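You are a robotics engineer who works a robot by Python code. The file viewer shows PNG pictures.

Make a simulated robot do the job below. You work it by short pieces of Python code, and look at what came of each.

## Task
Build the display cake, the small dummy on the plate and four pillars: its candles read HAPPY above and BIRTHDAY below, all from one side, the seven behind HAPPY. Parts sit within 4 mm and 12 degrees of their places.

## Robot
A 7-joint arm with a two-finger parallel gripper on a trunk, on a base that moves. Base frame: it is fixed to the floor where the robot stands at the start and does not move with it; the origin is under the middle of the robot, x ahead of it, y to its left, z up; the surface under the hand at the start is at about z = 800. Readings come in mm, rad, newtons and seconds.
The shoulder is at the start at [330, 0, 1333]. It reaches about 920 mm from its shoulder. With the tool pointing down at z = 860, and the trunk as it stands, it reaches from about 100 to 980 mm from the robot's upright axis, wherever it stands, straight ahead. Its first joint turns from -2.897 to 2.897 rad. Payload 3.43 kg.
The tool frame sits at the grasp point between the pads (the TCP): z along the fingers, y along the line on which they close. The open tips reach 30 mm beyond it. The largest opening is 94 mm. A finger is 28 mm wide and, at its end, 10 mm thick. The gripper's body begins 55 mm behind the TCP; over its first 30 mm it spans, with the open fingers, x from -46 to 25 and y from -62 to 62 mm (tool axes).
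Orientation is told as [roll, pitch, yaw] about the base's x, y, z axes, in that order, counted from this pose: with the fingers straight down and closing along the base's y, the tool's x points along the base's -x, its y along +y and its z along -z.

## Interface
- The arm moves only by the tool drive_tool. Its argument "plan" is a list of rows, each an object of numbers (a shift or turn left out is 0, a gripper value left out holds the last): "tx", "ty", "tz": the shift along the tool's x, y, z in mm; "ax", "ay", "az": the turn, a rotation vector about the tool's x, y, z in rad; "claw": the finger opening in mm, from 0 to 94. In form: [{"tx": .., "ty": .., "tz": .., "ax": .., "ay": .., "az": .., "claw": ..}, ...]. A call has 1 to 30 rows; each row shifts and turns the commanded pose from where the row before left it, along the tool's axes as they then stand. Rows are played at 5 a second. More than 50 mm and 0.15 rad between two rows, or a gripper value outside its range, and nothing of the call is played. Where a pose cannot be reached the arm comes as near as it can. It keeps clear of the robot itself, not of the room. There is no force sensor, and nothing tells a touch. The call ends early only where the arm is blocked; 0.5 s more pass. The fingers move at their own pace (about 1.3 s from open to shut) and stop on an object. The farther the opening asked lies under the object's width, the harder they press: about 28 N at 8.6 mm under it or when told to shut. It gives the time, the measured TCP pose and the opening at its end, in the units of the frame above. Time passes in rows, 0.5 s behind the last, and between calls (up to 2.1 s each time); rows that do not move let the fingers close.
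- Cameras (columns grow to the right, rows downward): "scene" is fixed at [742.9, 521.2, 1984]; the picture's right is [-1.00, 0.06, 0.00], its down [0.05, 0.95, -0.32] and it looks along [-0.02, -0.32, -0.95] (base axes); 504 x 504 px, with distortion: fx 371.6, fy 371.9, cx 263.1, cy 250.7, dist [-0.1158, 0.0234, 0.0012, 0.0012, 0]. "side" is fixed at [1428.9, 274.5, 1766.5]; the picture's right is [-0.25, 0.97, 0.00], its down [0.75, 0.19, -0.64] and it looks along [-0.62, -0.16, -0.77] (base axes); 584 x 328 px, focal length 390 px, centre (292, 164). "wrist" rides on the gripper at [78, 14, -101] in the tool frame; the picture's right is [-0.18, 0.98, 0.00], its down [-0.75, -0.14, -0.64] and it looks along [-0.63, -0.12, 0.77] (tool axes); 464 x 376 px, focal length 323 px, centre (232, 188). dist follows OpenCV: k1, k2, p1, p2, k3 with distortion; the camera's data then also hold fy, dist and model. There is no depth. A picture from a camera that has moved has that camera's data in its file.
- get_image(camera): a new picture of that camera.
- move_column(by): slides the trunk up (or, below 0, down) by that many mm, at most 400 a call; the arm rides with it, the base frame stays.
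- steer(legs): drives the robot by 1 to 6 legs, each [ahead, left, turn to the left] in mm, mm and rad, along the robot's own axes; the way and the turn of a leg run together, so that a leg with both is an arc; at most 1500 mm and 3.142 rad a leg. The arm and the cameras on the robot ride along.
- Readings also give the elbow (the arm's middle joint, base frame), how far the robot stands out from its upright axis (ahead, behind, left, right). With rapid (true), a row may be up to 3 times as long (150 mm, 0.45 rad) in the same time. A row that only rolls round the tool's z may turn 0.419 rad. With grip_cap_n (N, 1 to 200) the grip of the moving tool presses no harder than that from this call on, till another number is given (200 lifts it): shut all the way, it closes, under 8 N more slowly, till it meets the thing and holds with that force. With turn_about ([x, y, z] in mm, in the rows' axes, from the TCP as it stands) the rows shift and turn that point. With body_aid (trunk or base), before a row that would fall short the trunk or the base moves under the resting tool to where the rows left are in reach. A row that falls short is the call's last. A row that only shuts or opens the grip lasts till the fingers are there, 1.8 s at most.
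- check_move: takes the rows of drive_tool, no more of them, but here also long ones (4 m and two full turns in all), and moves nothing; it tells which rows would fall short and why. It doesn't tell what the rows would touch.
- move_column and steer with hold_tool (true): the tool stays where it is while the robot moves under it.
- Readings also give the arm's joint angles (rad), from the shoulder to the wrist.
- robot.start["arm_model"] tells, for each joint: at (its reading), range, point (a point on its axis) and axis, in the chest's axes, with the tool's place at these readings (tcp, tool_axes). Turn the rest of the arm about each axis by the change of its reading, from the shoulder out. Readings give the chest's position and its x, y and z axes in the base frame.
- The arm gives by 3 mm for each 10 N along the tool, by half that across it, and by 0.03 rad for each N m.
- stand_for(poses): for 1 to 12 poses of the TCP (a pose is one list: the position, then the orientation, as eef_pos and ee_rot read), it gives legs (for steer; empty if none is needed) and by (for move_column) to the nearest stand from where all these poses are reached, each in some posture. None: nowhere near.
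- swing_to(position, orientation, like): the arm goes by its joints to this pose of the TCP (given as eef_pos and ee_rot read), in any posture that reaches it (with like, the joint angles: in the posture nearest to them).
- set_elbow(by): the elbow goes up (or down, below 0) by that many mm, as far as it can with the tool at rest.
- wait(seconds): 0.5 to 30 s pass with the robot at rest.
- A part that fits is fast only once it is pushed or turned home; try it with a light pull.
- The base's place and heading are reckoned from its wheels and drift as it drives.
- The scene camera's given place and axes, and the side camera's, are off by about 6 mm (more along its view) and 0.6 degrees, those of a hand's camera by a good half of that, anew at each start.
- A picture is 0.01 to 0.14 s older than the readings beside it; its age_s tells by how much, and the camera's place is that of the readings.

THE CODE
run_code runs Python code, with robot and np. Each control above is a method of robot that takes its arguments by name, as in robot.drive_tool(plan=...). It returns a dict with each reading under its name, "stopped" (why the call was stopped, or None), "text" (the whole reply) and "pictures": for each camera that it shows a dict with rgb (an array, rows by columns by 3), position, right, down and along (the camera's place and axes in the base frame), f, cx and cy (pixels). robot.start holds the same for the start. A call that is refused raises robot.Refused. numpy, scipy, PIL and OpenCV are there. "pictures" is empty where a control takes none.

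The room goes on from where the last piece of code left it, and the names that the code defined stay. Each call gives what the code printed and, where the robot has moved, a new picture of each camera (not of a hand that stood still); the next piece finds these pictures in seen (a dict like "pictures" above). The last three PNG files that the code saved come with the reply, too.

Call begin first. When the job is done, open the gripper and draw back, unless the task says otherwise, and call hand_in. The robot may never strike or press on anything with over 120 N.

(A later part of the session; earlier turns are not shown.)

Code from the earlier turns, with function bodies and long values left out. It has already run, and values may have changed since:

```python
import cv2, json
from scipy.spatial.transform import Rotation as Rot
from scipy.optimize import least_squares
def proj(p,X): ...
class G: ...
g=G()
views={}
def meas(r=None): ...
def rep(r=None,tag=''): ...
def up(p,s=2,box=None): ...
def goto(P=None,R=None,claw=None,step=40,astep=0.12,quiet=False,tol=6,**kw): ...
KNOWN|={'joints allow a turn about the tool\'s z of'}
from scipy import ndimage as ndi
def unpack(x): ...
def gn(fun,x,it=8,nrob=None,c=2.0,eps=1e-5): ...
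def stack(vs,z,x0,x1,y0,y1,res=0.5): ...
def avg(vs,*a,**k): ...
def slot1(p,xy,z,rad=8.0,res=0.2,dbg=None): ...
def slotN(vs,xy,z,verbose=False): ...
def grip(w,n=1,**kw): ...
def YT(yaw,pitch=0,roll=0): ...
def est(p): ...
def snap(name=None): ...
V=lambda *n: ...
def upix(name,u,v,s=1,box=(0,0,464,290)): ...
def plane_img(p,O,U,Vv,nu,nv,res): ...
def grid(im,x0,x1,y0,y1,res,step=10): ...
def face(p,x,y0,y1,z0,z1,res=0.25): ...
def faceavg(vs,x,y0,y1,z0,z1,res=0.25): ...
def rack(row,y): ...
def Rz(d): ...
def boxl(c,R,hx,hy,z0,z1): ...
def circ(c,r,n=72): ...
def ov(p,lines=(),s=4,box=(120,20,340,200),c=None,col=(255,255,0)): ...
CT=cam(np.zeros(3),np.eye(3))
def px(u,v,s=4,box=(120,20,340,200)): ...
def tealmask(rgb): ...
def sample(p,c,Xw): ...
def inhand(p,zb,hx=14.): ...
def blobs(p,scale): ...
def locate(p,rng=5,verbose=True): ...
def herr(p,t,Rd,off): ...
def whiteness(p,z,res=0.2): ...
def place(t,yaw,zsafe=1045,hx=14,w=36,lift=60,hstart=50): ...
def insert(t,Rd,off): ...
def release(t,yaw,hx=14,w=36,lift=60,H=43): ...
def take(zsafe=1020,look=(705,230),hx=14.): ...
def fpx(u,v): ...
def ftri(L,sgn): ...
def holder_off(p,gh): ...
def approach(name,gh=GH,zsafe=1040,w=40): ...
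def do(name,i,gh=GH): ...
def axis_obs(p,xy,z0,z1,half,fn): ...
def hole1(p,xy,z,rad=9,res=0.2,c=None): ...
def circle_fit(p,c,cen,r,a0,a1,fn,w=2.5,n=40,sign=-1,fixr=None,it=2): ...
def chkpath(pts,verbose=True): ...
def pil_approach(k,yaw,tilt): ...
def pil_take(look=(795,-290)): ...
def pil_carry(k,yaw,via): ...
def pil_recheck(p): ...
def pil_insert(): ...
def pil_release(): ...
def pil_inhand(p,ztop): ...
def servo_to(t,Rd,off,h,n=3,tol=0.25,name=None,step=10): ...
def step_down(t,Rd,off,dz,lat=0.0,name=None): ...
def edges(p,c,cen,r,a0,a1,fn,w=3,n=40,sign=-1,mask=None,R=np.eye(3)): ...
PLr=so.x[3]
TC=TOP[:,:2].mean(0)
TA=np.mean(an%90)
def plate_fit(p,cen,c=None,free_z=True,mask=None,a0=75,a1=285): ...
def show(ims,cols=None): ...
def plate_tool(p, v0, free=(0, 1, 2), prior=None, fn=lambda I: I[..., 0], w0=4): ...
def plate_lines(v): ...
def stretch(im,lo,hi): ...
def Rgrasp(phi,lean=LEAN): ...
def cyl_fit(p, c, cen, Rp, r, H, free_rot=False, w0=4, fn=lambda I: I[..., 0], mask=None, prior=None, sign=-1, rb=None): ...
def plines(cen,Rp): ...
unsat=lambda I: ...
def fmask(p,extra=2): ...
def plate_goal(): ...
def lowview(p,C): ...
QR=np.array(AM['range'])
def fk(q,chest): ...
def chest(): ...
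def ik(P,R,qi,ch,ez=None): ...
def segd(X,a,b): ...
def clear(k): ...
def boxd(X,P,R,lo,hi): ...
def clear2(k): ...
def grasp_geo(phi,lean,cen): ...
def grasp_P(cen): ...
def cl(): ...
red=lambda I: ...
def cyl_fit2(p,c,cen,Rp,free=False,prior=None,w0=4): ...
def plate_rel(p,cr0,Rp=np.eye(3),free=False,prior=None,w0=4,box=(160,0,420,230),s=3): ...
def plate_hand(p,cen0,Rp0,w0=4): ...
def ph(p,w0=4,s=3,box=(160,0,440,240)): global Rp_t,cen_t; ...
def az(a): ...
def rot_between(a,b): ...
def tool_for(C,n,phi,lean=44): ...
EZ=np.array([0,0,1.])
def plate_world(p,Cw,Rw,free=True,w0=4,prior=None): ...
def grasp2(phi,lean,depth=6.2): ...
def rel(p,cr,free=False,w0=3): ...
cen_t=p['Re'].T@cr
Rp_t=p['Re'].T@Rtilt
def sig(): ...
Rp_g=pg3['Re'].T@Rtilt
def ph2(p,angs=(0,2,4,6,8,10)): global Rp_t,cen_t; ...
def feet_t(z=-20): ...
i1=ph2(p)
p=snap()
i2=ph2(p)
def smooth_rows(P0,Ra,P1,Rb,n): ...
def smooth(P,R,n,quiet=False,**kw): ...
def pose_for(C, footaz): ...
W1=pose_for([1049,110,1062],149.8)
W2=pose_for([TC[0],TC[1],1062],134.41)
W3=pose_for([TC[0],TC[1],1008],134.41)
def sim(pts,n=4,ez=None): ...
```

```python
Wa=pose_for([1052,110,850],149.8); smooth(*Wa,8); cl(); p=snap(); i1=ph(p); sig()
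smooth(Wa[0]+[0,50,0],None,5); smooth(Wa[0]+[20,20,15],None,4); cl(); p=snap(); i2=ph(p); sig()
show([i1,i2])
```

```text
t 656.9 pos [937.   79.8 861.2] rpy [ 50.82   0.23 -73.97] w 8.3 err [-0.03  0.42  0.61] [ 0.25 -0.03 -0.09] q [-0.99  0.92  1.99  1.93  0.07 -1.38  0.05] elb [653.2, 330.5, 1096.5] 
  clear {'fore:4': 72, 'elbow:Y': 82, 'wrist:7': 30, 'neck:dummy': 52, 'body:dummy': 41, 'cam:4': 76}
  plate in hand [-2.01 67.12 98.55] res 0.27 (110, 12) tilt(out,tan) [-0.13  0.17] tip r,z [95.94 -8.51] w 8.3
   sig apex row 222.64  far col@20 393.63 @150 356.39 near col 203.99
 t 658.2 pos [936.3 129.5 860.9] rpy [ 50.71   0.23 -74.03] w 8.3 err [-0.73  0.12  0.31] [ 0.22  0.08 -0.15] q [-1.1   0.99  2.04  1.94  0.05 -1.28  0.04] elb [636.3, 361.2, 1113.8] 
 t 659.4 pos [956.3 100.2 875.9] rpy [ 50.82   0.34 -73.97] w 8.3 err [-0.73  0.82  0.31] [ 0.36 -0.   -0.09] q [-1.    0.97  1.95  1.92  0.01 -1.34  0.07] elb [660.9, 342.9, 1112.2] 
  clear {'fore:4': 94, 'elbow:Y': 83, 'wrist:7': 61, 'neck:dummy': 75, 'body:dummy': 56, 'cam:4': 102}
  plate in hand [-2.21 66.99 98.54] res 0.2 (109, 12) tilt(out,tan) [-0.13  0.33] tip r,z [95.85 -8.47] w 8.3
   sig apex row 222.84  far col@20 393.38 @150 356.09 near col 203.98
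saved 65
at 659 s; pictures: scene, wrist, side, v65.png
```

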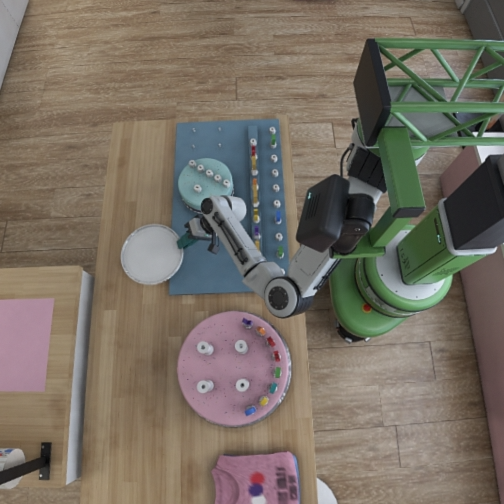

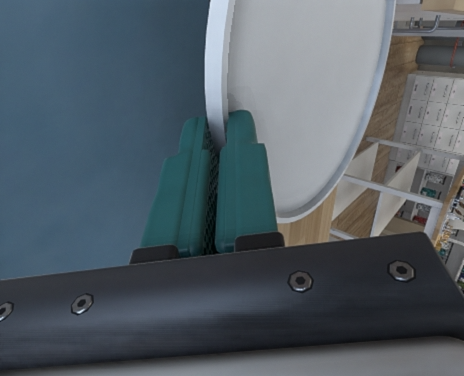

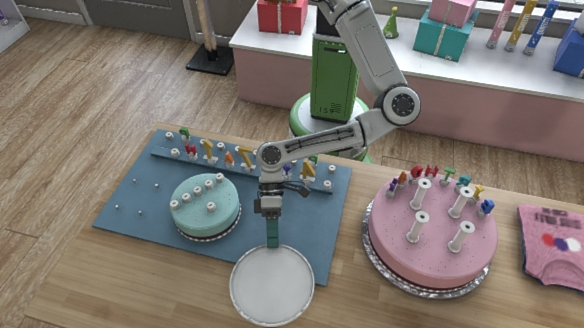

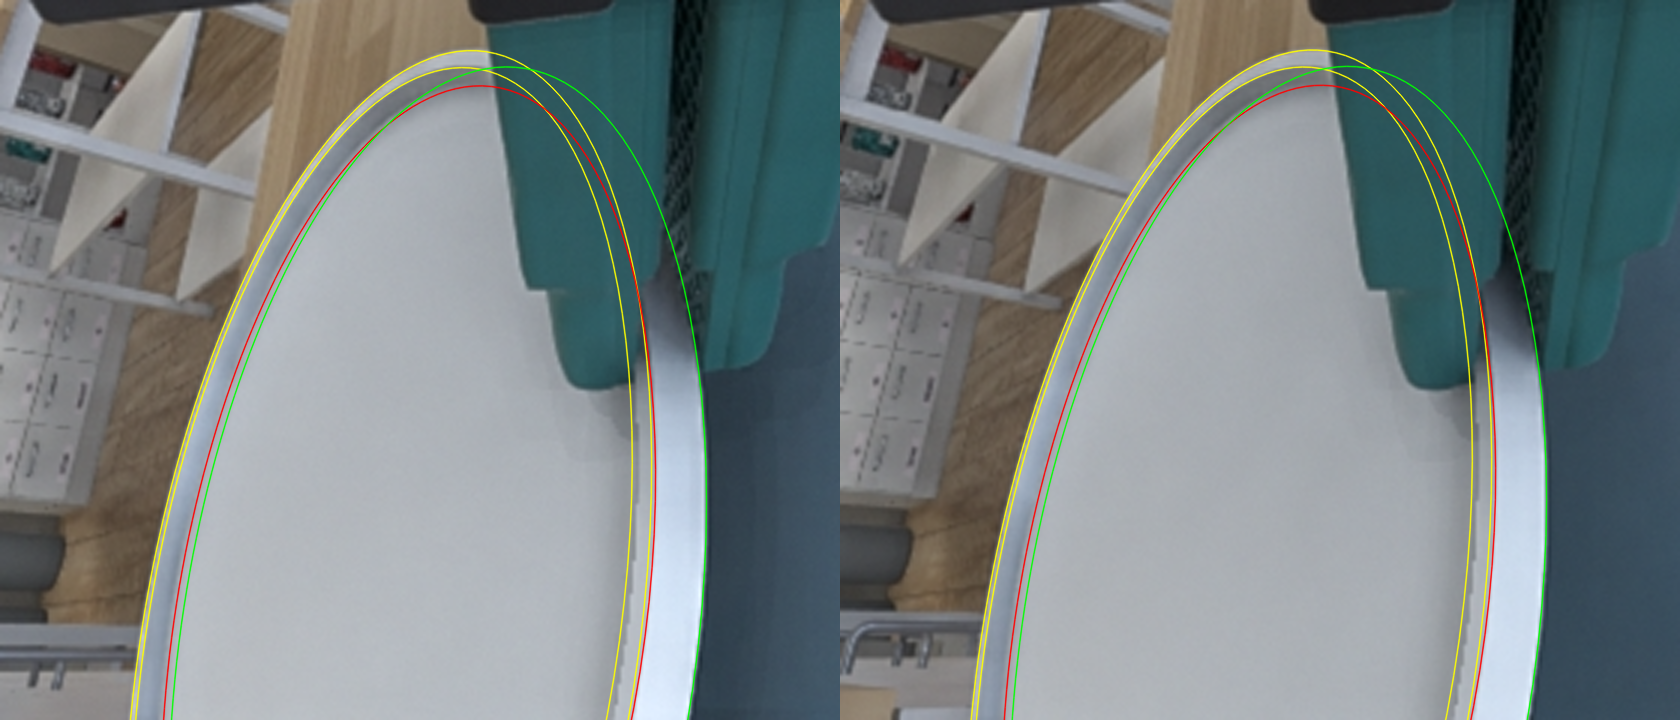

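```python
sc0=dict(seen['scene']); sd0=dict(seen['side']); print({k:v for k,v in sc0.items() if k!='rgb'})
BORE=np.array([np.r_[TC[:2],998]+70.71*az(TA+90*i) for i in range(4)])
uv=proj(sc0,BORE); print(uv)
x0,y0=int(uv[:,0].min()-15),int(uv[:,1].min()-15)
im=cv2.resize(sc0['rgb'][y0:y0+75,x0:x0+75],None,fx=12,fy=12,interpolation=cv2.INTER_CUBIC).copy()
for u in uv: cv2.drawMarker(im,tuple(((u-[x0,y0]+.5)*12).astype(int).tolist()),(255,0,0),cv2.MARKER_CROSS,10,1)
show([im])
```

```text
{'position': array([ 742.9,  521.2, 1984. ]), 'right': array([-1.  ,  0.06,  0.  ]), 'down': array([ 0.05,  0.95, -0.32]), 'along': array([-0.02, -0.32, -0.95]), 'f': 371.6, 'cx': 263.1, 'cy': 250.7, 'fy': 371.9, 'dist': array([-0.12,  0.02,  0.  ,  0.  ,  0.  ]), 'model': 'radial', 'age_s': 0.048}
[[206.28 386.8 ]
 [245.68 385.24]
 [244.3  345.22]
 [205.92 346.8 ]]
saved 66
at 659 s; pictures: v66.png
```

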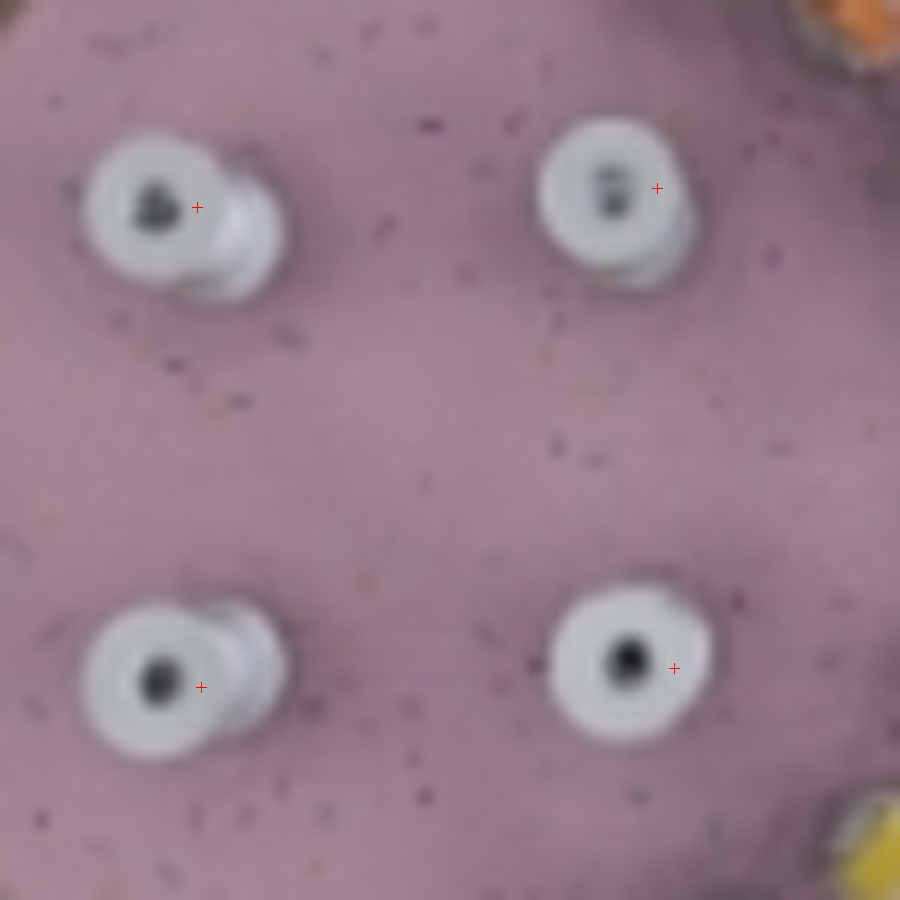

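```python
G=sc0['rgb'][...,1].astype(float)
cs=[]
for u in uv+[-3.6,-0.17]:
    for it in range(3):
        yy,xx=np.mgrid[int(u[1])-6:int(u[1])+8,int(u[0])-6:int(u[0])+8]; rr=np.hypot(xx-u[0],yy-u[1])
        bg=np.median(G[yy,xx][(rr>3.2)&(rr<4.6)]); w=np.clip(bg-G[yy,xx],0,None)*(rr<3.3); u=np.array([(w*xx).sum(),(w*yy).sum()])/w.sum()
    cs.append(u)
cs=np.array(cs); print(cs-uv)
SC={k:v for k,v in sc0.items() if k!='rgb'}
def sc_with(v):
    c=dict(SC); Q=Rot.from_rotvec(v[:3]).as_matrix()
    for k in('right','down','along'): c[k]=Q@SC[k]
    c['position']=SC['position']+v[3:]; return c
so=least_squares(lambda v:np.r_[(proj(sc_with(v),BORE)-cs).ravel()/0.15,v[:3]/0.01,v[3:]/7],np.zeros(6)); SCc=sc_with(so.x); print(so.x,proj(SCc,BORE)-cs)
W1=pose_for([1049,125,1062],149.8); smooth(*W1,14); cl(); p=snap(); i1=ph(p); sig()
```

```text
[[-3.26 -0.48]
 [-3.75 -0.49]
 [-3.64  0.34]
 [-3.3   0.18]]
[ 0.    0.01 -0.   -3.55  0.47 13.21] [[-0.01  0.1 ]
 [-0.03  0.13]
 [-0.04 -0.18]
 [ 0.09 -0.05]]
 t 662.7 pos [ 932.7   94.4 1071.2] rpy [ 50.94   0.06 -73.97] w 8.3 err [-1.54 -0.11 -0.93] [0.14 0.01 0.08] q [-0.98  1.16  1.61  2.3  -0.33 -1.71  0.19] elb [688.2, 372.1, 1185.3] 
  clear {'fore:pil3': 196, 'elbow:pil3': 135, 'wrist:7': 212, 'neck:4': 199, 'body:4': 174, 'cam:4': 218}
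  plate in hand [-2.52 66.9  99.12] res 0.25 (110, 12) tilt(out,tan) [-0.04  0.02] tip r,z [96.24 -8.13] w 8.3
   sig apex row 222.65  far col@20 392.81 @150 355.89 near col 204.09
at 663 s; pictures: scene, wrist, side
```

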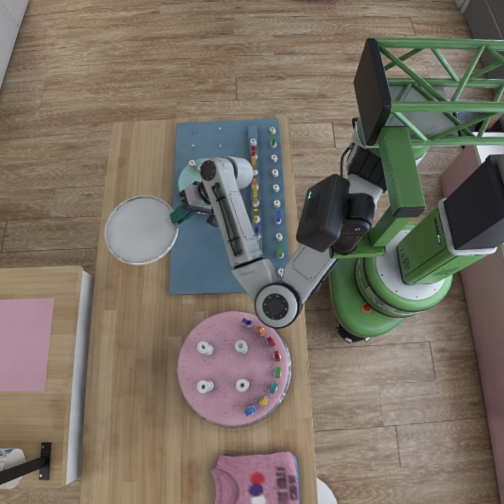

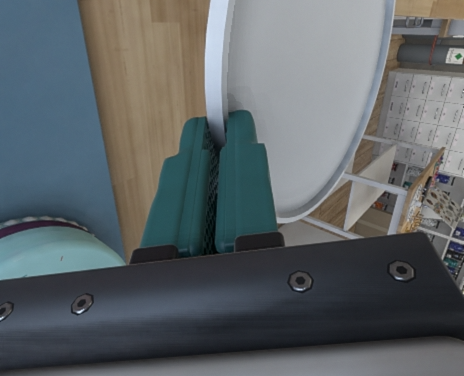

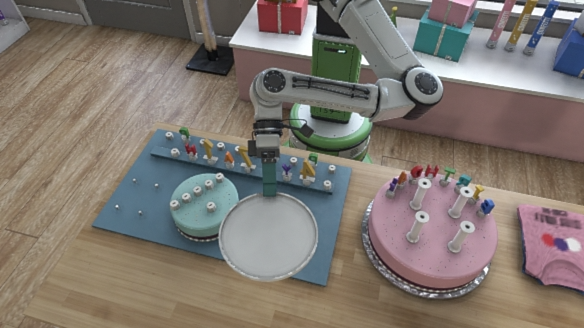

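```python
g.last=robot.set_elbow(by=-85); rep(); cl()
Wm=pose_for([965,275,1062],142.5); smooth(*Wm,14); cl(); p=snap(); i1=ph(p); sig()
```

```text
t 663.8 pos [ 932.7   94.8 1071.5] rpy [ 50.94  -0.06 -74.08] w 8.3 err [-1.54  0.29 -0.63] [ 0.03 -0.02 -0.04] q [-1.04  0.91  1.49  2.33 -0.2  -1.76  0.48] elb [648.4, 345.6, 1105.8] 
  clear {'fore:Y': 159, 'elbow:A': 94, 'wrist:7': 213, 'neck:4': 199, 'body:4': 174, 'cam:4': 218}
 t 666.9 pos [ 845.6  258.9 1071. ] rpy [ 51.11   0.   -81.02] w 8.3 err [-1.3  -0.3  -1.45] [-0.01 -0.14  0.16] q [-1.8   1.15  1.72  2.45 -0.54 -1.18  0.71] elb [429.9, 446.6, 1178.5] 
  clear {'fore:D': 219, 'elbow:H': 199, 'wrist:4': 219, 'neck:Y': 165, 'body:Y': 141, 'cam:pil3': 141}
  plate in hand [-2.25 66.82 99.17] res 0.23 (109, 12) tilt(out,tan) [-0.06 -0.03] tip r,z [96.2  -8.27] w 8.3
   sig apex row 222.44  far col@20 392.35 @150 355.57 near col 204.10
at 667 s; pictures: scene, wrist, side
```

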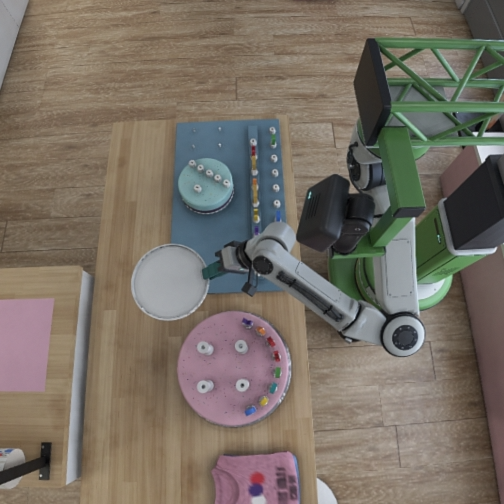

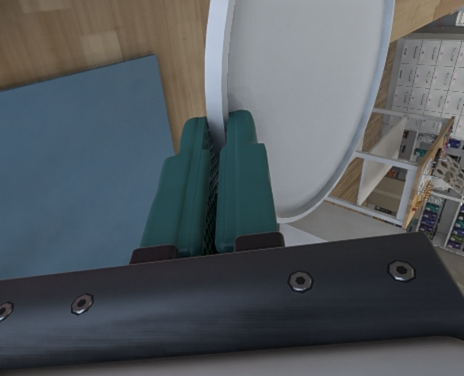

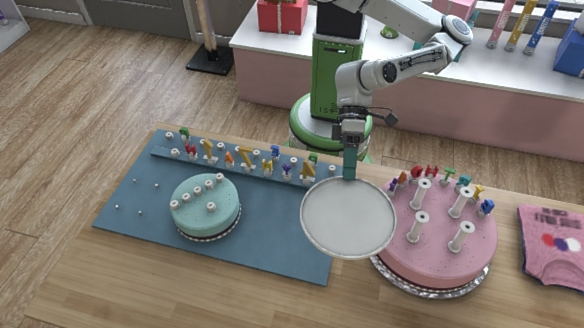

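```python
W2=pose_for([TC[0],TC[1],1050],134.41); sim([W2],n=2)
smooth(*W2,16); cl()
W2=pose_for([TC[0],TC[1],1032],134.41); smooth(*W2,4); p=snap('over1'); i1=ph(p); sig()
try: locate(p)
except Exception as e: print('loc fail',e)
show([up(p),i1])
```

```text
[-2.08  1.5   1.89  2.25 -0.88 -0.54  1.01] 0.0 [ 320.  450. 1297.] [ 624.  365. 1195.] {'fore:pil3': 206, 'elbow:H': 324, 'wrist:D': 200, 'neck:pil3': 113, 'body:A': 95, 'cam:pil3': 125}
[-1.91  2.    2.36  1.93 -0.9   0.25  0.83] 0.0 [ 380.  448. 1464.] [ 559.  495. 1189.] {'fore:T': 228, 'elbow:T': 415, 'wrist:H': 203, 'neck:T': 119, 'body:H': 100, 'cam:T': 147}
 t 670.5 pos [ 718.   498.4 1059.5] rpy [ 51.11   0.23 -89.32] w 8.4 err [-0.95  1.43 -0.75] [0.18 0.01 0.09] q [-1.9   2.01  2.37  1.93 -0.92  0.26  0.85] elb [383.0, 449.9, 1468.6] 
  clear {'fore:T': 227, 'elbow:T': 414, 'wrist:H': 202, 'neck:T': 119, 'body:H': 100, 'cam:T': 147}
 t 671.5 pos [ 718.5  496.7 1040.8] rpy [ 51.05   0.23 -89.32] w 8.4 err [-0.45 -0.27 -1.45] [0.17 0.06 0.09] q [-1.92  1.94  2.34  1.92 -0.84  0.22  0.81] elb [372.8, 453.4, 1443.4] 
  plate in hand [-29.57  59.46 110.65] res 0.89 (99, 15) tilt(out,tan) [6.28 3.46] tip r,z [103.92  14.03] w 8.4
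   sig apex row 230.96  far col@20 391.92 @150 352.80 near col 193.47
  loc n 24 / 25 P [ 719.59  498.74 1042.09] true-cmd [ 0.64  1.77 -0.15] drot [0.12 0.05 0.2 ] sd [0.21 0.21 0.24] px 0.04
saved 67
at 672 s; pictures: scene, wrist, side, v67.png
```

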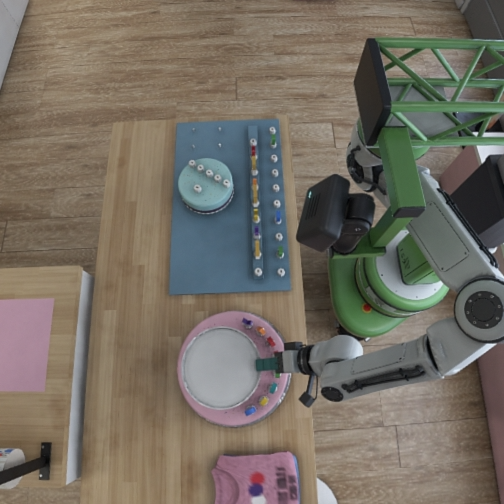

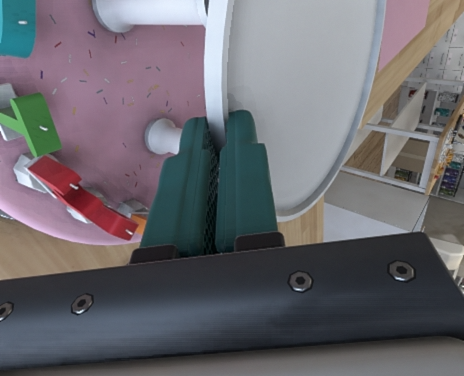

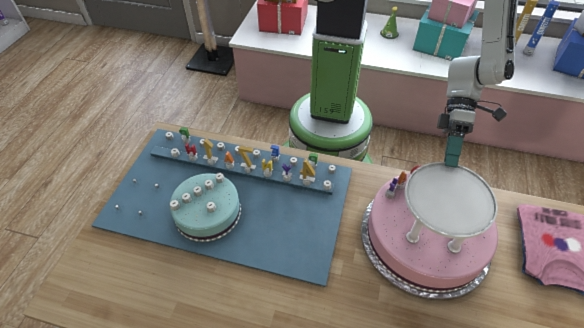

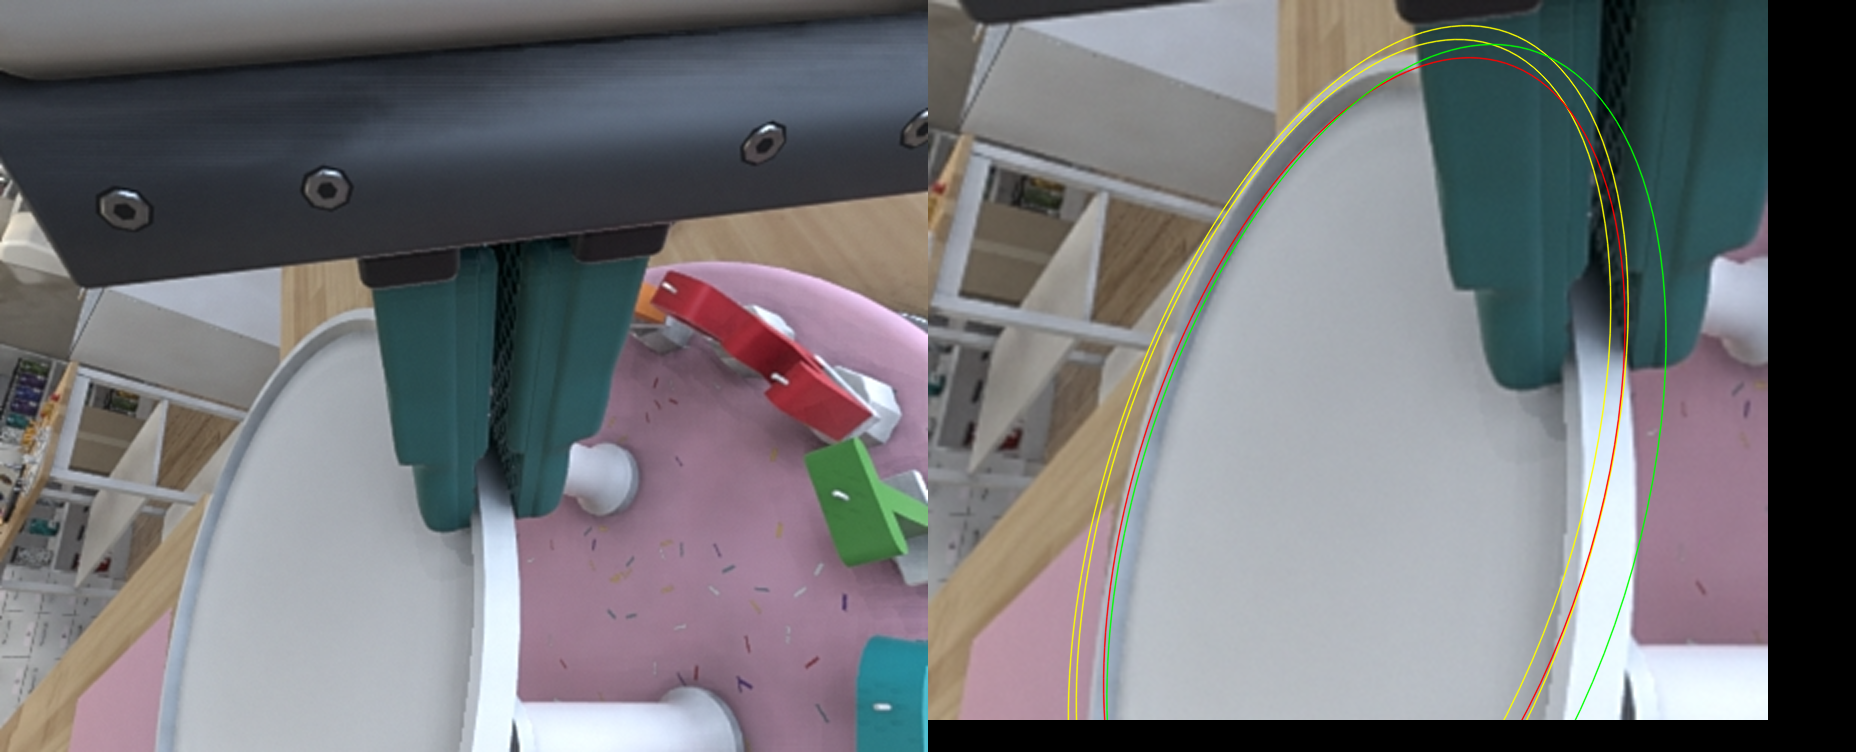

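```python
n_good=g.R.T@EZ; cen_good=np.array([-2.25,66.82,99.17]); Rp_good=rot_between(Rp_g[:,2],n_good)@Rp_g
PIV=np.array([0,0,23.])
def gradmag(rgb,s=0.8):
    I=rgb.astype(np.float32); return np.stack([ndi.gaussian_filter(I,(s,s,0),order=(0,1,0)),ndi.gaussian_filter(I,(s,s,0),order=(1,0,0))],-1)
def outline(cen,Rp,c,n=240):
    cp=Rp.T@(c['position']-cen); a=np.arctan2(cp[1],cp[0]); h=np.arccos(min(1,PLr/np.hypot(cp[0],cp[1])))
    an=np.r_[np.linspace(a+h+.03,a+2*np.pi-h-.03,n),np.linspace(a-h+.03,a+h-.03,60)]; z=np.r_[np.zeros(n),-10*np.ones(60)]
    L=np.c_[PLr*np.cos(an),PLr*np.sin(an),z]; T=np.c_[-np.sin(an),np.cos(an),0*an]
    return L,T
def fit_outline(p,c,cen,Rp,mask,prior,iters=(3,2,1.5,1.2),L=None,T=None):
    Gm=gradmag(p['rgb']); H_,W_=mask.shape
    for w in iters:
        Lq,Tq=outline(cen,Rp,c) if L is None else (L,T)
        uv=proj(c,cen+Lq@Rp.T); t=proj(c,cen+(Lq+Tq*.1)@Rp.T)-uv; t/=np.linalg.norm(t,axis=1)[:,None]; nn=np.c_[t[:,1],-t[:,0]]
        ok=(uv.min(1)>3)&(uv[:,0]<W_-4)&(uv[:,1]<H_-4); ok[ok]&=mask[uv[ok,1].astype(int),uv[ok,0].astype(int)]>0
        Lq,uv,nn=Lq[ok],uv[ok],nn[ok]; s=np.arange(-w,w+.01,.05); X=(uv[:,None]+nn[:,None]*s[None,:,None]).astype(np.float32)
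        gx=np.stack([ndi.map_coordinates(Gm[...,k,0],[X[...,1],X[...,0]],order=3) for k in range(3)],-1); gy=np.stack([ndi.map_coordinates(Gm[...,k,1],[X[...,1],X[...,0]],order=3) for k in range(3)],-1)
        d=np.linalg.norm(gx*nn[:,None,0,None]+gy*nn[:,None,1,None],axis=-1); j=d.argmax(1); st=d.max(1); good=(j>0)&(j<len(s)-1)&(st>6)
        E=X[np.arange(len(j)),j][good]; Lg,ng=Lq[good],nn[good]; wt=np.minimum(1,st[good]/20)
        def upd(v): return cen+v[:3],Rp@Rot.from_rotvec([v[3],v[4],0]).as_matrix()
        def f(v):
            c2,R2=upd(v); return np.r_[((proj(c,c2+Lg@R2.T)-E)*ng).sum(1)*wt,prior(c2,R2)]
        so=least_squares(f,np.zeros(5),loss='soft_l1',f_scale=.2,x_scale=[1,1,1,.01,.01]); cen,Rp=upd(so.x)
    return cen,Rp,np.median(np.abs(so.fun[:len(E)])),len(E),np.minimum(st,30).sum()
def ph3(p,draw=True):
    global cen_t,Rp_t
    m=fmask(p); Gm=gradmag(p['rgb'],1.0); best=(-1,)
    for a in np.arange(-7,7,0.2):
      for dz in (-2,-1,0,1,2):
        Q=Rot.from_rotvec([np.radians(a),0,0]).as_matrix(); c2=PIV+Q@(cen_good-PIV)+[0,0,dz]; R2=Q@Rp_good; L,T=outline(c2,R2,CT)
        uv=proj(CT,c2+L@R2.T); t=proj(CT,c2+(L+.1*T)@R2.T)-uv; t/=np.linalg.norm(t,axis=1)[:,None]
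        ok=(uv.min(1)>3)&(uv[:,0]<460)&(uv[:,1]<372); ok[ok]&=m[uv[ok,1].astype(int),uv[ok,0].astype(int)]>0
        gg=Gm[np.round(uv[ok,1]).astype(int),np.round(uv[ok,0]).astype(int)]; s=np.minimum(25,np.linalg.norm(gg[...,0]*t[ok,1,None]-gg[...,1]*t[ok,0,None],axis=1)).mean()
        if s>best[0]: best=(s,a,dz,c2,R2)
    def prior(c,R): return [(c[0]-cen_good[0])*0.2,(R[0,2]-Rp_good[0,2])*20]
    cen_t,Rp_t,e,n,s=fit_outline(p,CT,best[3],best[4],m,prior)
    Rw=p.get('Rl',p['Re']); Pw=p.get('Pl',p['Pe']); nw=Rw@Rp_t[:,2]
    print('  coarse',np.round(best[:3],2),'cen_t',cen_t,'res',round(e,2),n,'C',Pw+Rw@cen_t,'tilt x,y',np.degrees(nw[:2])); sig()
    F=Pw+feet_t()@Rw.T; k=[np.argmin(np.linalg.norm(BORE[:,:2]-f[:2],axis=1)) for f in F]; print('  feet - bores\n',F-BORE[k])
    return ov(p,plines(cen_t,Rp_t),c=CT,s=3,box=(160,0,440,240))
def scene_plate(sc,C0,n0,draw=True):
    m=np.ones((504,504),np.uint8); a=np.radians(np.arange(-155,156,2.)); L=np.c_[PLr*np.cos(a),PLr*np.sin(a),0*a]; T=np.c_[-np.sin(a),np.cos(a),0*a]
    R0=rot_between(EZ,n0)
    c2,R2,e,n,s=fit_outline(sc,SCc,C0,R0,m,lambda c,R:np.r_[(c[2]-C0[2])*5,(R[:2,2]-n0[:2])*300],iters=(2,1.2,1),L=L,T=T)
    print('  scene centre',c2,'res',round(e,2),n)
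    uv=proj(SCc,c2+L@R2.T); x0,y0=int(uv[:,0].min()-8),int(uv[:,1].min()-8)
    im=cv2.resize(sc['rgb'][y0:y0+98,x0:x0+98],None,fx=8,fy=8,interpolation=cv2.INTER_CUBIC).copy()
    for u in uv[::2]: cv2.circle(im,tuple(((u-[x0,y0]+.5)*8).astype(int).tolist()),1,(255,255,0),-1)
    return c2,im
i1=ph3(p); Cs,i2=scene_plate(seen['scene'],p['Pl']+p['Rl']@cen_t,p['Rl']@Rp_t[:,2])
show([i1,i2])
```

```text
coarse [20.12  1.6   1.  ] cen_t [ -2.11  64.46 101.6 ] res 0.06 125 C [ 839.15  498.32 1028.37] tilt x,y [ 1.76 -0.29]
   sig apex row 221.00  far col@20 384.04 @150 349.33 near col 203.57
  feet - bores
 [[ 0.2   2.22 12.16]
 [ 0.7   2.22 11.67]
 [ 0.66  2.73  8.59]
 [ 0.16  2.74  9.09]]
  scene centre [ 838.68  500.13 1028.37] res 0.34 151
saved 68
at 672 s; pictures: v68.png
```

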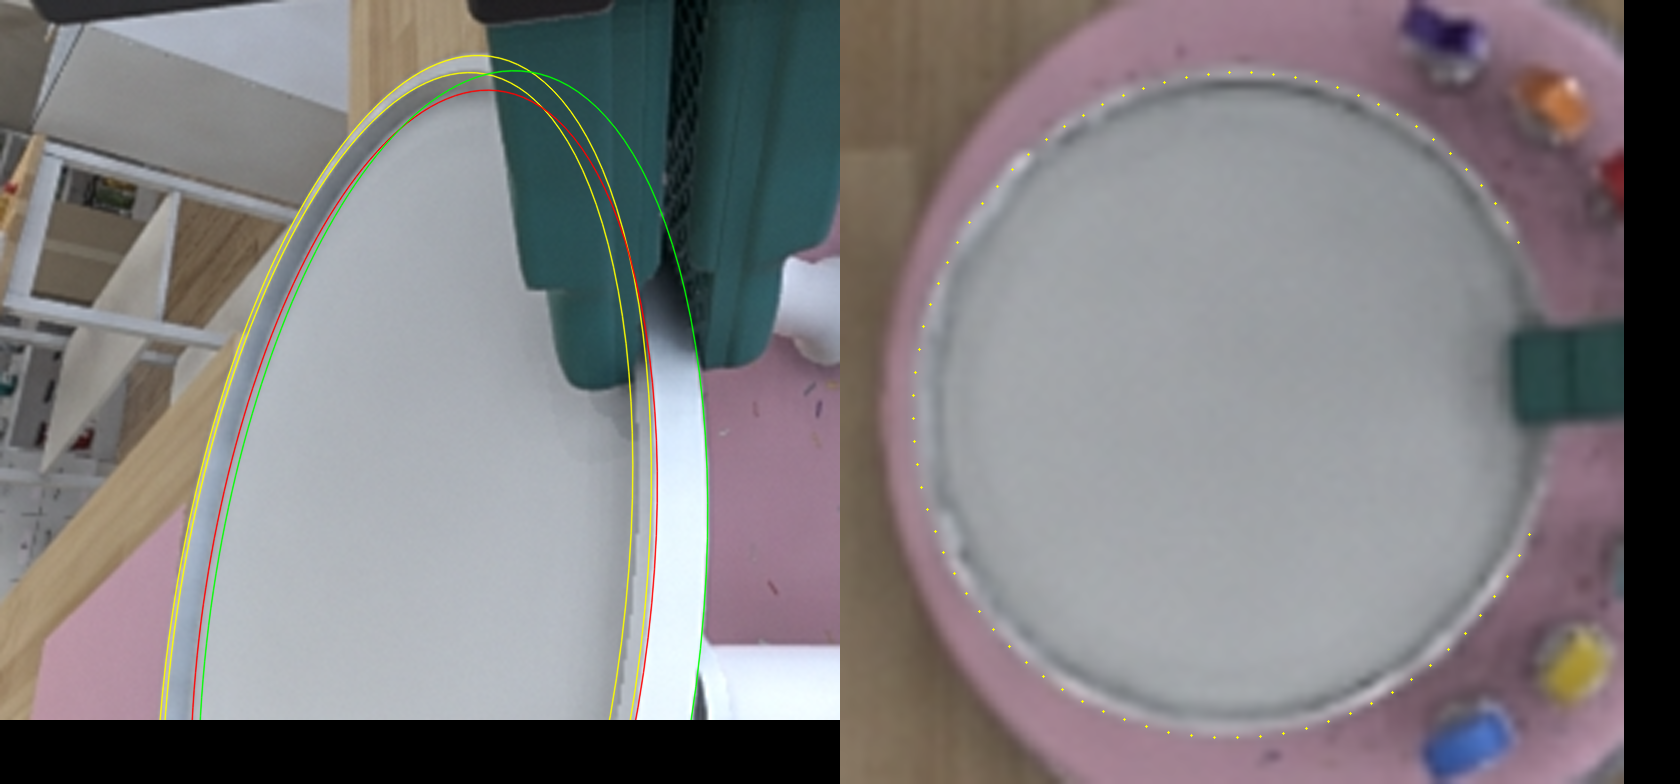

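```python
def scene_plate2(sc,C0,n0,r=PLr,chan=lambda I:I[...,0]-I[...,1],sgn=1):
    I=chan(sc['rgb'].astype(np.float32)); a=np.radians(np.arange(-160,161,2.)); R0=rot_between(EZ,n0); U=np.c_[np.cos(a),np.sin(a),0*a]@R0.T
    s=np.arange(-6,6.01,.1); X=C0+U[:,None]*(r+s)[None,:,None]; uv=proj(SCc,X.reshape(-1,3)).reshape(len(a),len(s),2)
    V=ndi.map_coordinates(I,[uv[...,1],uv[...,0]],order=3); d=sgn*ndi.gaussian_filter1d(V,10,axis=1,order=1); j=d.argmax(1); ok=(j>5)&(j<len(s)-6)
    A=np.c_[np.cos(a),np.sin(a),np.ones(len(a))][ok]; so=least_squares(lambda v:A@v-s[j][ok],np.zeros(3),loss='soft_l1',f_scale=.4)
    print('  scene centre',C0+np.r_[so.x[:2],0],'r',r+so.x[2],'res',np.median(abs(so.fun)).round(2),ok.sum()); return C0+np.r_[so.x[:2],0]
C0=p['Pl']+p['Rl']@cen_t; n0=p['Rl']@Rp_t[:,2]
Cs=scene_plate2(seen['scene'],np.array([839,499.5,C0[2]]),n0)
_=scene_plate2(seen['scene'],np.array([839,499.5,C0[2]]),n0,97.5,lambda I:I[...,1],1)
# finger direction check from above: tool axis
print('tool pt',p['Pl']+p['Rl']@PIV,'tool az',np.degrees(np.arctan2(-p['Rl'][1,2],-p['Rl'][0,2])))
```

```text
scene centre [ 838.63  498.84 1028.37] r 102.25721947198745 res 0.27 161
  scene centre [ 838.32  498.85 1028.37] r 98.25587232808442 res 0.32 161
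tool pt [ 737.48  499.03 1027.64] tool az -179.0666063158484
at 672 s; pictures: none, as the robot has not moved
```

```python
def plate_look(name=None):
    global cen_good,Rp_good
    p=snap(name); locate(p); i1=ph3(p); cen_good=np.r_[-2.0,cen_t[1:]]; Rp_good=Rp_t.copy()
    sc=robot.get_image(camera='scene')['pictures']['scene']; C0=p['Pl']+p['Rl']@cen_t
    p['C']=C0; p['Cs']=scene_plate2(sc,C0,p['Rl']@Rp_t[:,2]); p['sc']=sc
    return p,i1
def plate_cmd(p,z):
    # command that brings the plate level to the seat's axis at height z, from what picture p shows
    Pt,Rt=pose_for([TC[0],TC[1],z],134.41); e=(p['Cs']-p['C'])*0.5
    Q=Rt@p['Rl'].T
    return p['Pc']+(Pt-e-p['Pl']),Q@p['Rc']
cen_good=np.r_[-2.0,cen_t[1:]]; Rp_good=Rp_t.copy(); p['C']=C0; p['Cs']=Cs
P_,R_=plate_cmd(p,1021.5); print(P_-g.P); smooth(P_,R_,5)
p,i1=plate_look('over2'); show([up(p),i1])
```

```text
[ -1.15  -1.96 -10.55]
 t 672.8 pos [ 717.7  496.1 1032. ] rpy [ 53.06  -0.11 -89.78] w 8.4 err [-0.1   1.09  0.3 ] [ 0.14 -0.18 -0.07] q [-1.95  1.89  2.33  1.9  -0.81  0.23  0.84] elb [361.3, 454.6, 1427.7] 
  loc n 24 / 25 P [ 718.65  497.2  1032.53] true-cmd [0.85 2.19 0.83] drot [ 0.14 -0.08 -0.03] sd [0.19 0.19 0.23] px 0.04
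  coarse [21.9  0.   0. ] cen_t [ -4.37  64.76 107.7 ] res 0.18 133 C [ 843.65  493.36 1019.35] tilt x,y [-1.17  0.33]
   sig apex row 216.29  far col@20 383.90 @150 348.47 near col 203.50
  feet - bores
 [[ 7.22 -1.5   0.07]
 [ 4.77 -1.45  0.58]
 [ 4.69 -3.89  2.63]
 [ 7.14 -3.94  2.13]]
  scene centre [ 839.38  495.46 1019.35] r 102.25100459561428 res 0.36 161
saved 69
at 673 s; pictures: scene, wrist, side, v69.png
```

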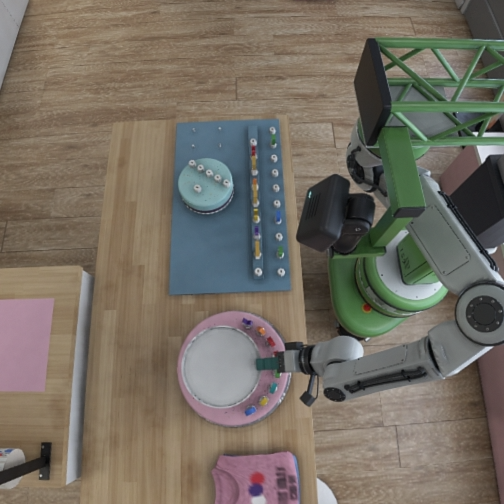

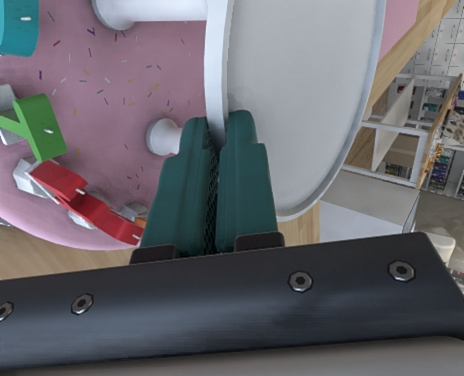

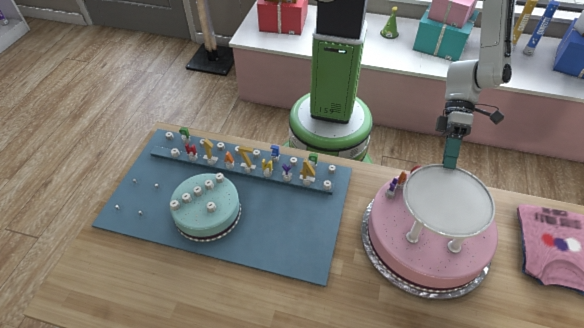

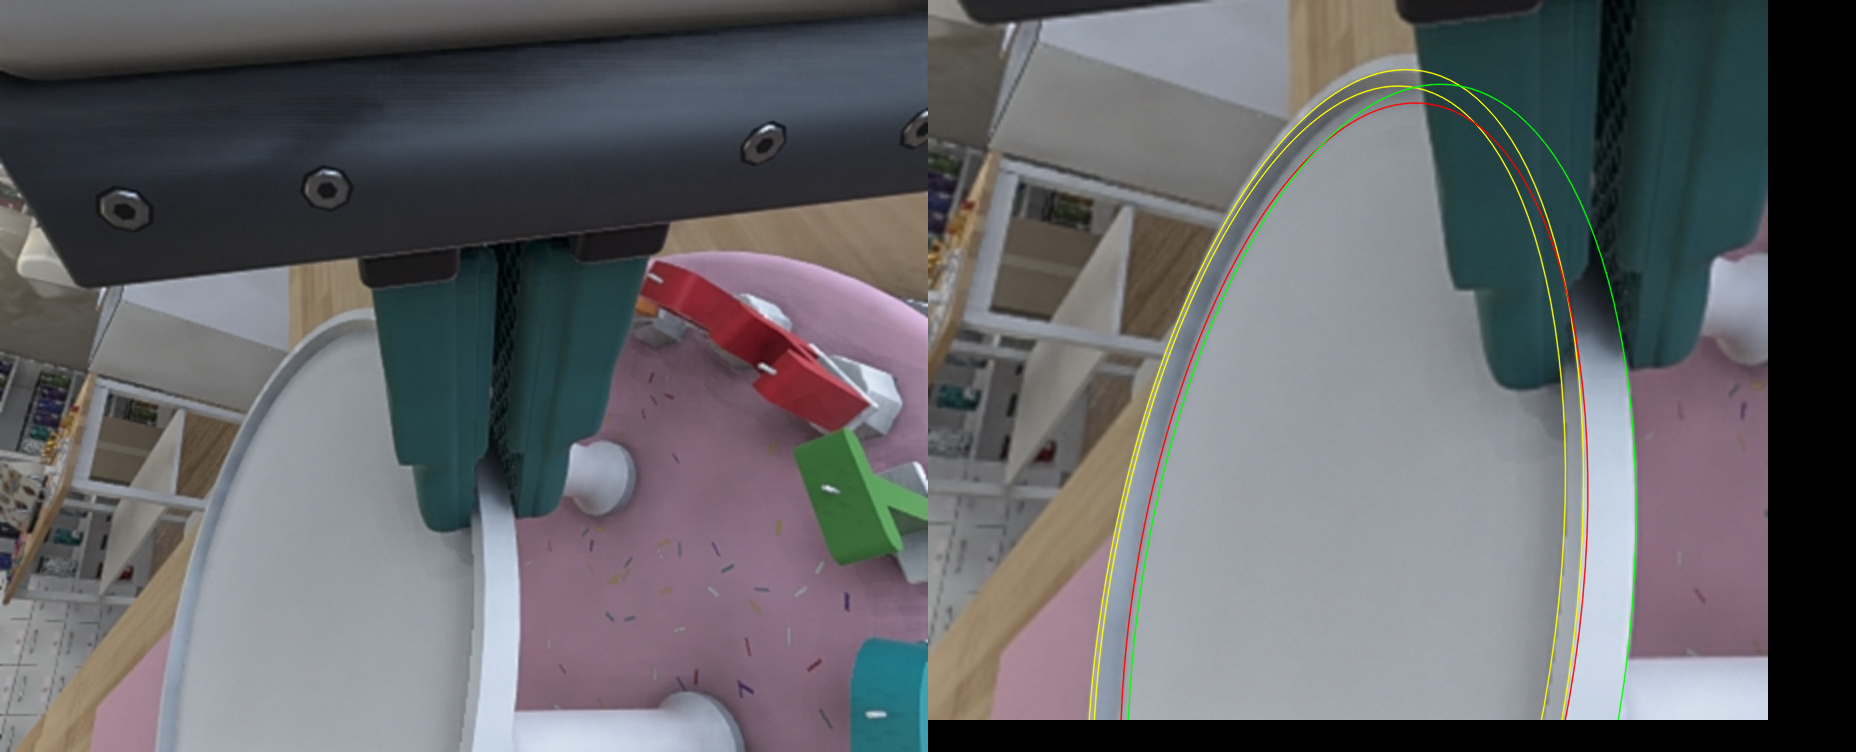

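```python
cen_good=np.array([-2.0,64.46,101.6]); cen_t=cen_good.copy(); Rp_good=rot_between(Rp_g[:,2],g.R.T@EZ)@Rp_g
# normal as it was measured at 'over1'
_p=views['over1']; n1=np.r_[np.radians([1.76,-0.29]),1.]; n1/=np.linalg.norm(n1); Rp_good=rot_between(Rp_g[:,2],_p['Rl'].T@n1)@Rp_g
def ph3(p,draw=True):
    global cen_t,Rp_t
    m=fmask(p); Gm=gradmag(p['rgb'],1.0); best=(-1,)
    for a in np.arange(-7,4,0.1):
        Q=Rot.from_rotvec([np.radians(a),0,0]).as_matrix(); c2=PIV+Q@(cen_good-PIV); R2=Q@Rp_good; L,T=outline(c2,R2,CT)
        uv=proj(CT,c2+L@R2.T); t=proj(CT,c2+(L+.1*T)@R2.T)-uv; t/=np.linalg.norm(t,axis=1)[:,None]
        ok=(uv.min(1)>3)&(uv[:,0]<460)&(uv[:,1]<372); ok[ok]&=m[uv[ok,1].astype(int),uv[ok,0].astype(int)]>0
        gg=Gm[np.round(uv[ok,1]).astype(int),np.round(uv[ok,0]).astype(int)]; s=np.minimum(25,np.linalg.norm(gg[...,0]*t[ok,1,None]-gg[...,1]*t[ok,0,None],axis=1)).mean()
        if s>best[0]: best=(s,a,0,c2,R2)
    def prior(c,R): return [(c[0]-cen_good[0])*0.3,(R[0,2]-Rp_good[0,2])*30,(np.linalg.norm(c-PIV)-np.linalg.norm(cen_good-PIV))*0.3]
    cen_t,Rp_t,e,n,s=fit_outline(p,CT,best[3],best[4],m,prior,iters=(1.3,1.2,1.0))
    Rw=p.get('Rl',p['Re']); Pw=p.get('Pl',p['Pe']); nw=Rw@Rp_t[:,2]
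    print('  coarse',np.round(best[:2],2),'cen_t',cen_t,'res',round(e,2),n,'C',Pw+Rw@cen_t,'tilt x,y',np.degrees(nw[:2])); sig()
    F=Pw+feet_t()@Rw.T; k=[np.argmin(np.linalg.norm(BORE[:,:2]-f[:2],axis=1)) for f in F]; print('  feet - bores',(F-BORE[k]).round(1).tolist())
    return ov(p,plines(cen_t,Rp_t),c=CT,s=3,box=(160,0,440,240))
i1=ph3(p); p['C']=p['Pl']+p['Rl']@cen_t; p['Cs']=scene_plate2(p['sc'],p['C'],p['Rl']@Rp_t[:,2])
P_,R_=plate_cmd(p,1020.5); print(P_-g.P,np.degrees(Rot.from_matrix(R_@g.R.T).as_rotvec())); show([i1])
```

```text
coarse [21.9 -0. ] cen_t [ -2.04  64.43 101.57] res 0.05 137 C [ 838.55  495.67 1022.77] tilt x,y [-0.1  -0.04]
   sig apex row 220.98  far col@20 383.93 @150 349.22 near col 203.58
  feet - bores [[0.7, -0.1, 4.7], [0.3, -0.1, 4.7], [0.3, -0.4, 4.8], [0.7, -0.4, 4.9]]
  scene centre [ 838.02  496.07 1022.77] r 102.23870100836385 res 0.3 161
[-0.17 -0.34 -2.06] [-0.04  0.1   0.2 ]
saved 70
at 673 s; pictures: v70.png
```

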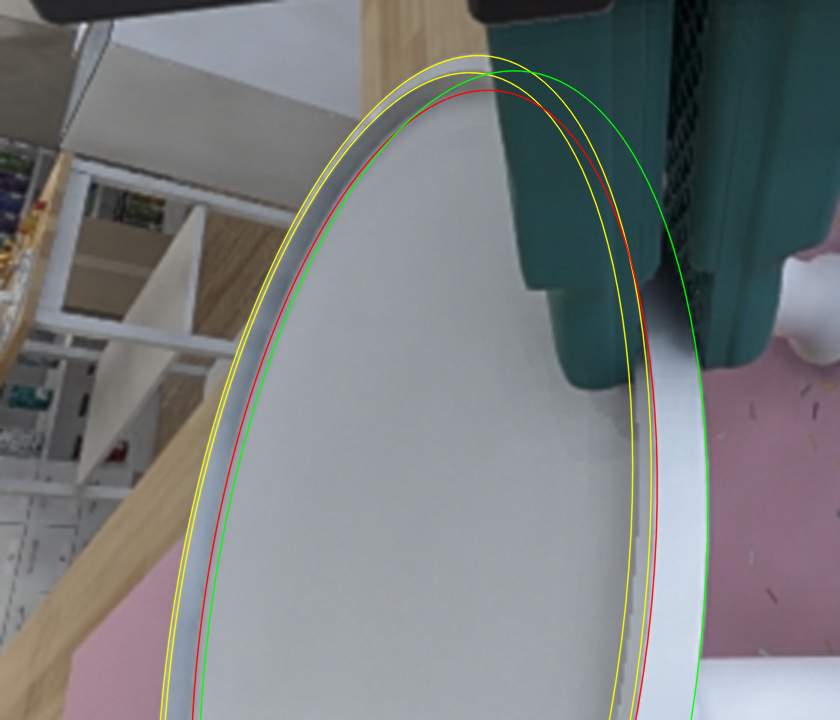

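```python
P_,R_=plate_cmd(p,1015.5); goto(P_,R_,step=1.5)
p,i1=plate_look('in1'); show([up(p),i1])
```

```text
t 674.0 pos [ 717.6  495.5 1025. ] rpy [ 53.06  -0.11 -89.78] w 8.4 err [-0.03  0.83  0.36] [ 0.18 -0.29 -0.27] q [-1.95  1.87  2.34  1.89 -0.81  0.23  0.85] elb [361.9, 459.0, 1419.3] 
  loc n 24 / 26 P [ 719.01  496.77 1025.73] true-cmd [1.37 2.1  1.09] drot [ 0.18 -0.18 -0.24] sd [0.18 0.18 0.23] px 0.06
  coarse [22.15 -0.  ] cen_t [ -2.1   64.39 101.65] res 0.05 137 C [ 838.94  495.17 1015.87] tilt x,y [-0.08 -0.04]
   sig apex row 220.97  far col@20 383.81 @150 349.14 near col 203.56
  feet - bores [[1.1, -0.5, -2.2], [0.7, -0.5, -2.2], [0.6, -1.0, -2.1], [1.1, -1.0, -2.0]]
  scene centre [ 838.49  495.56 1015.87] r 102.24686388132416 res 0.33 161
saved 71
at 674 s; pictures: scene, wrist, side, v71.png
```

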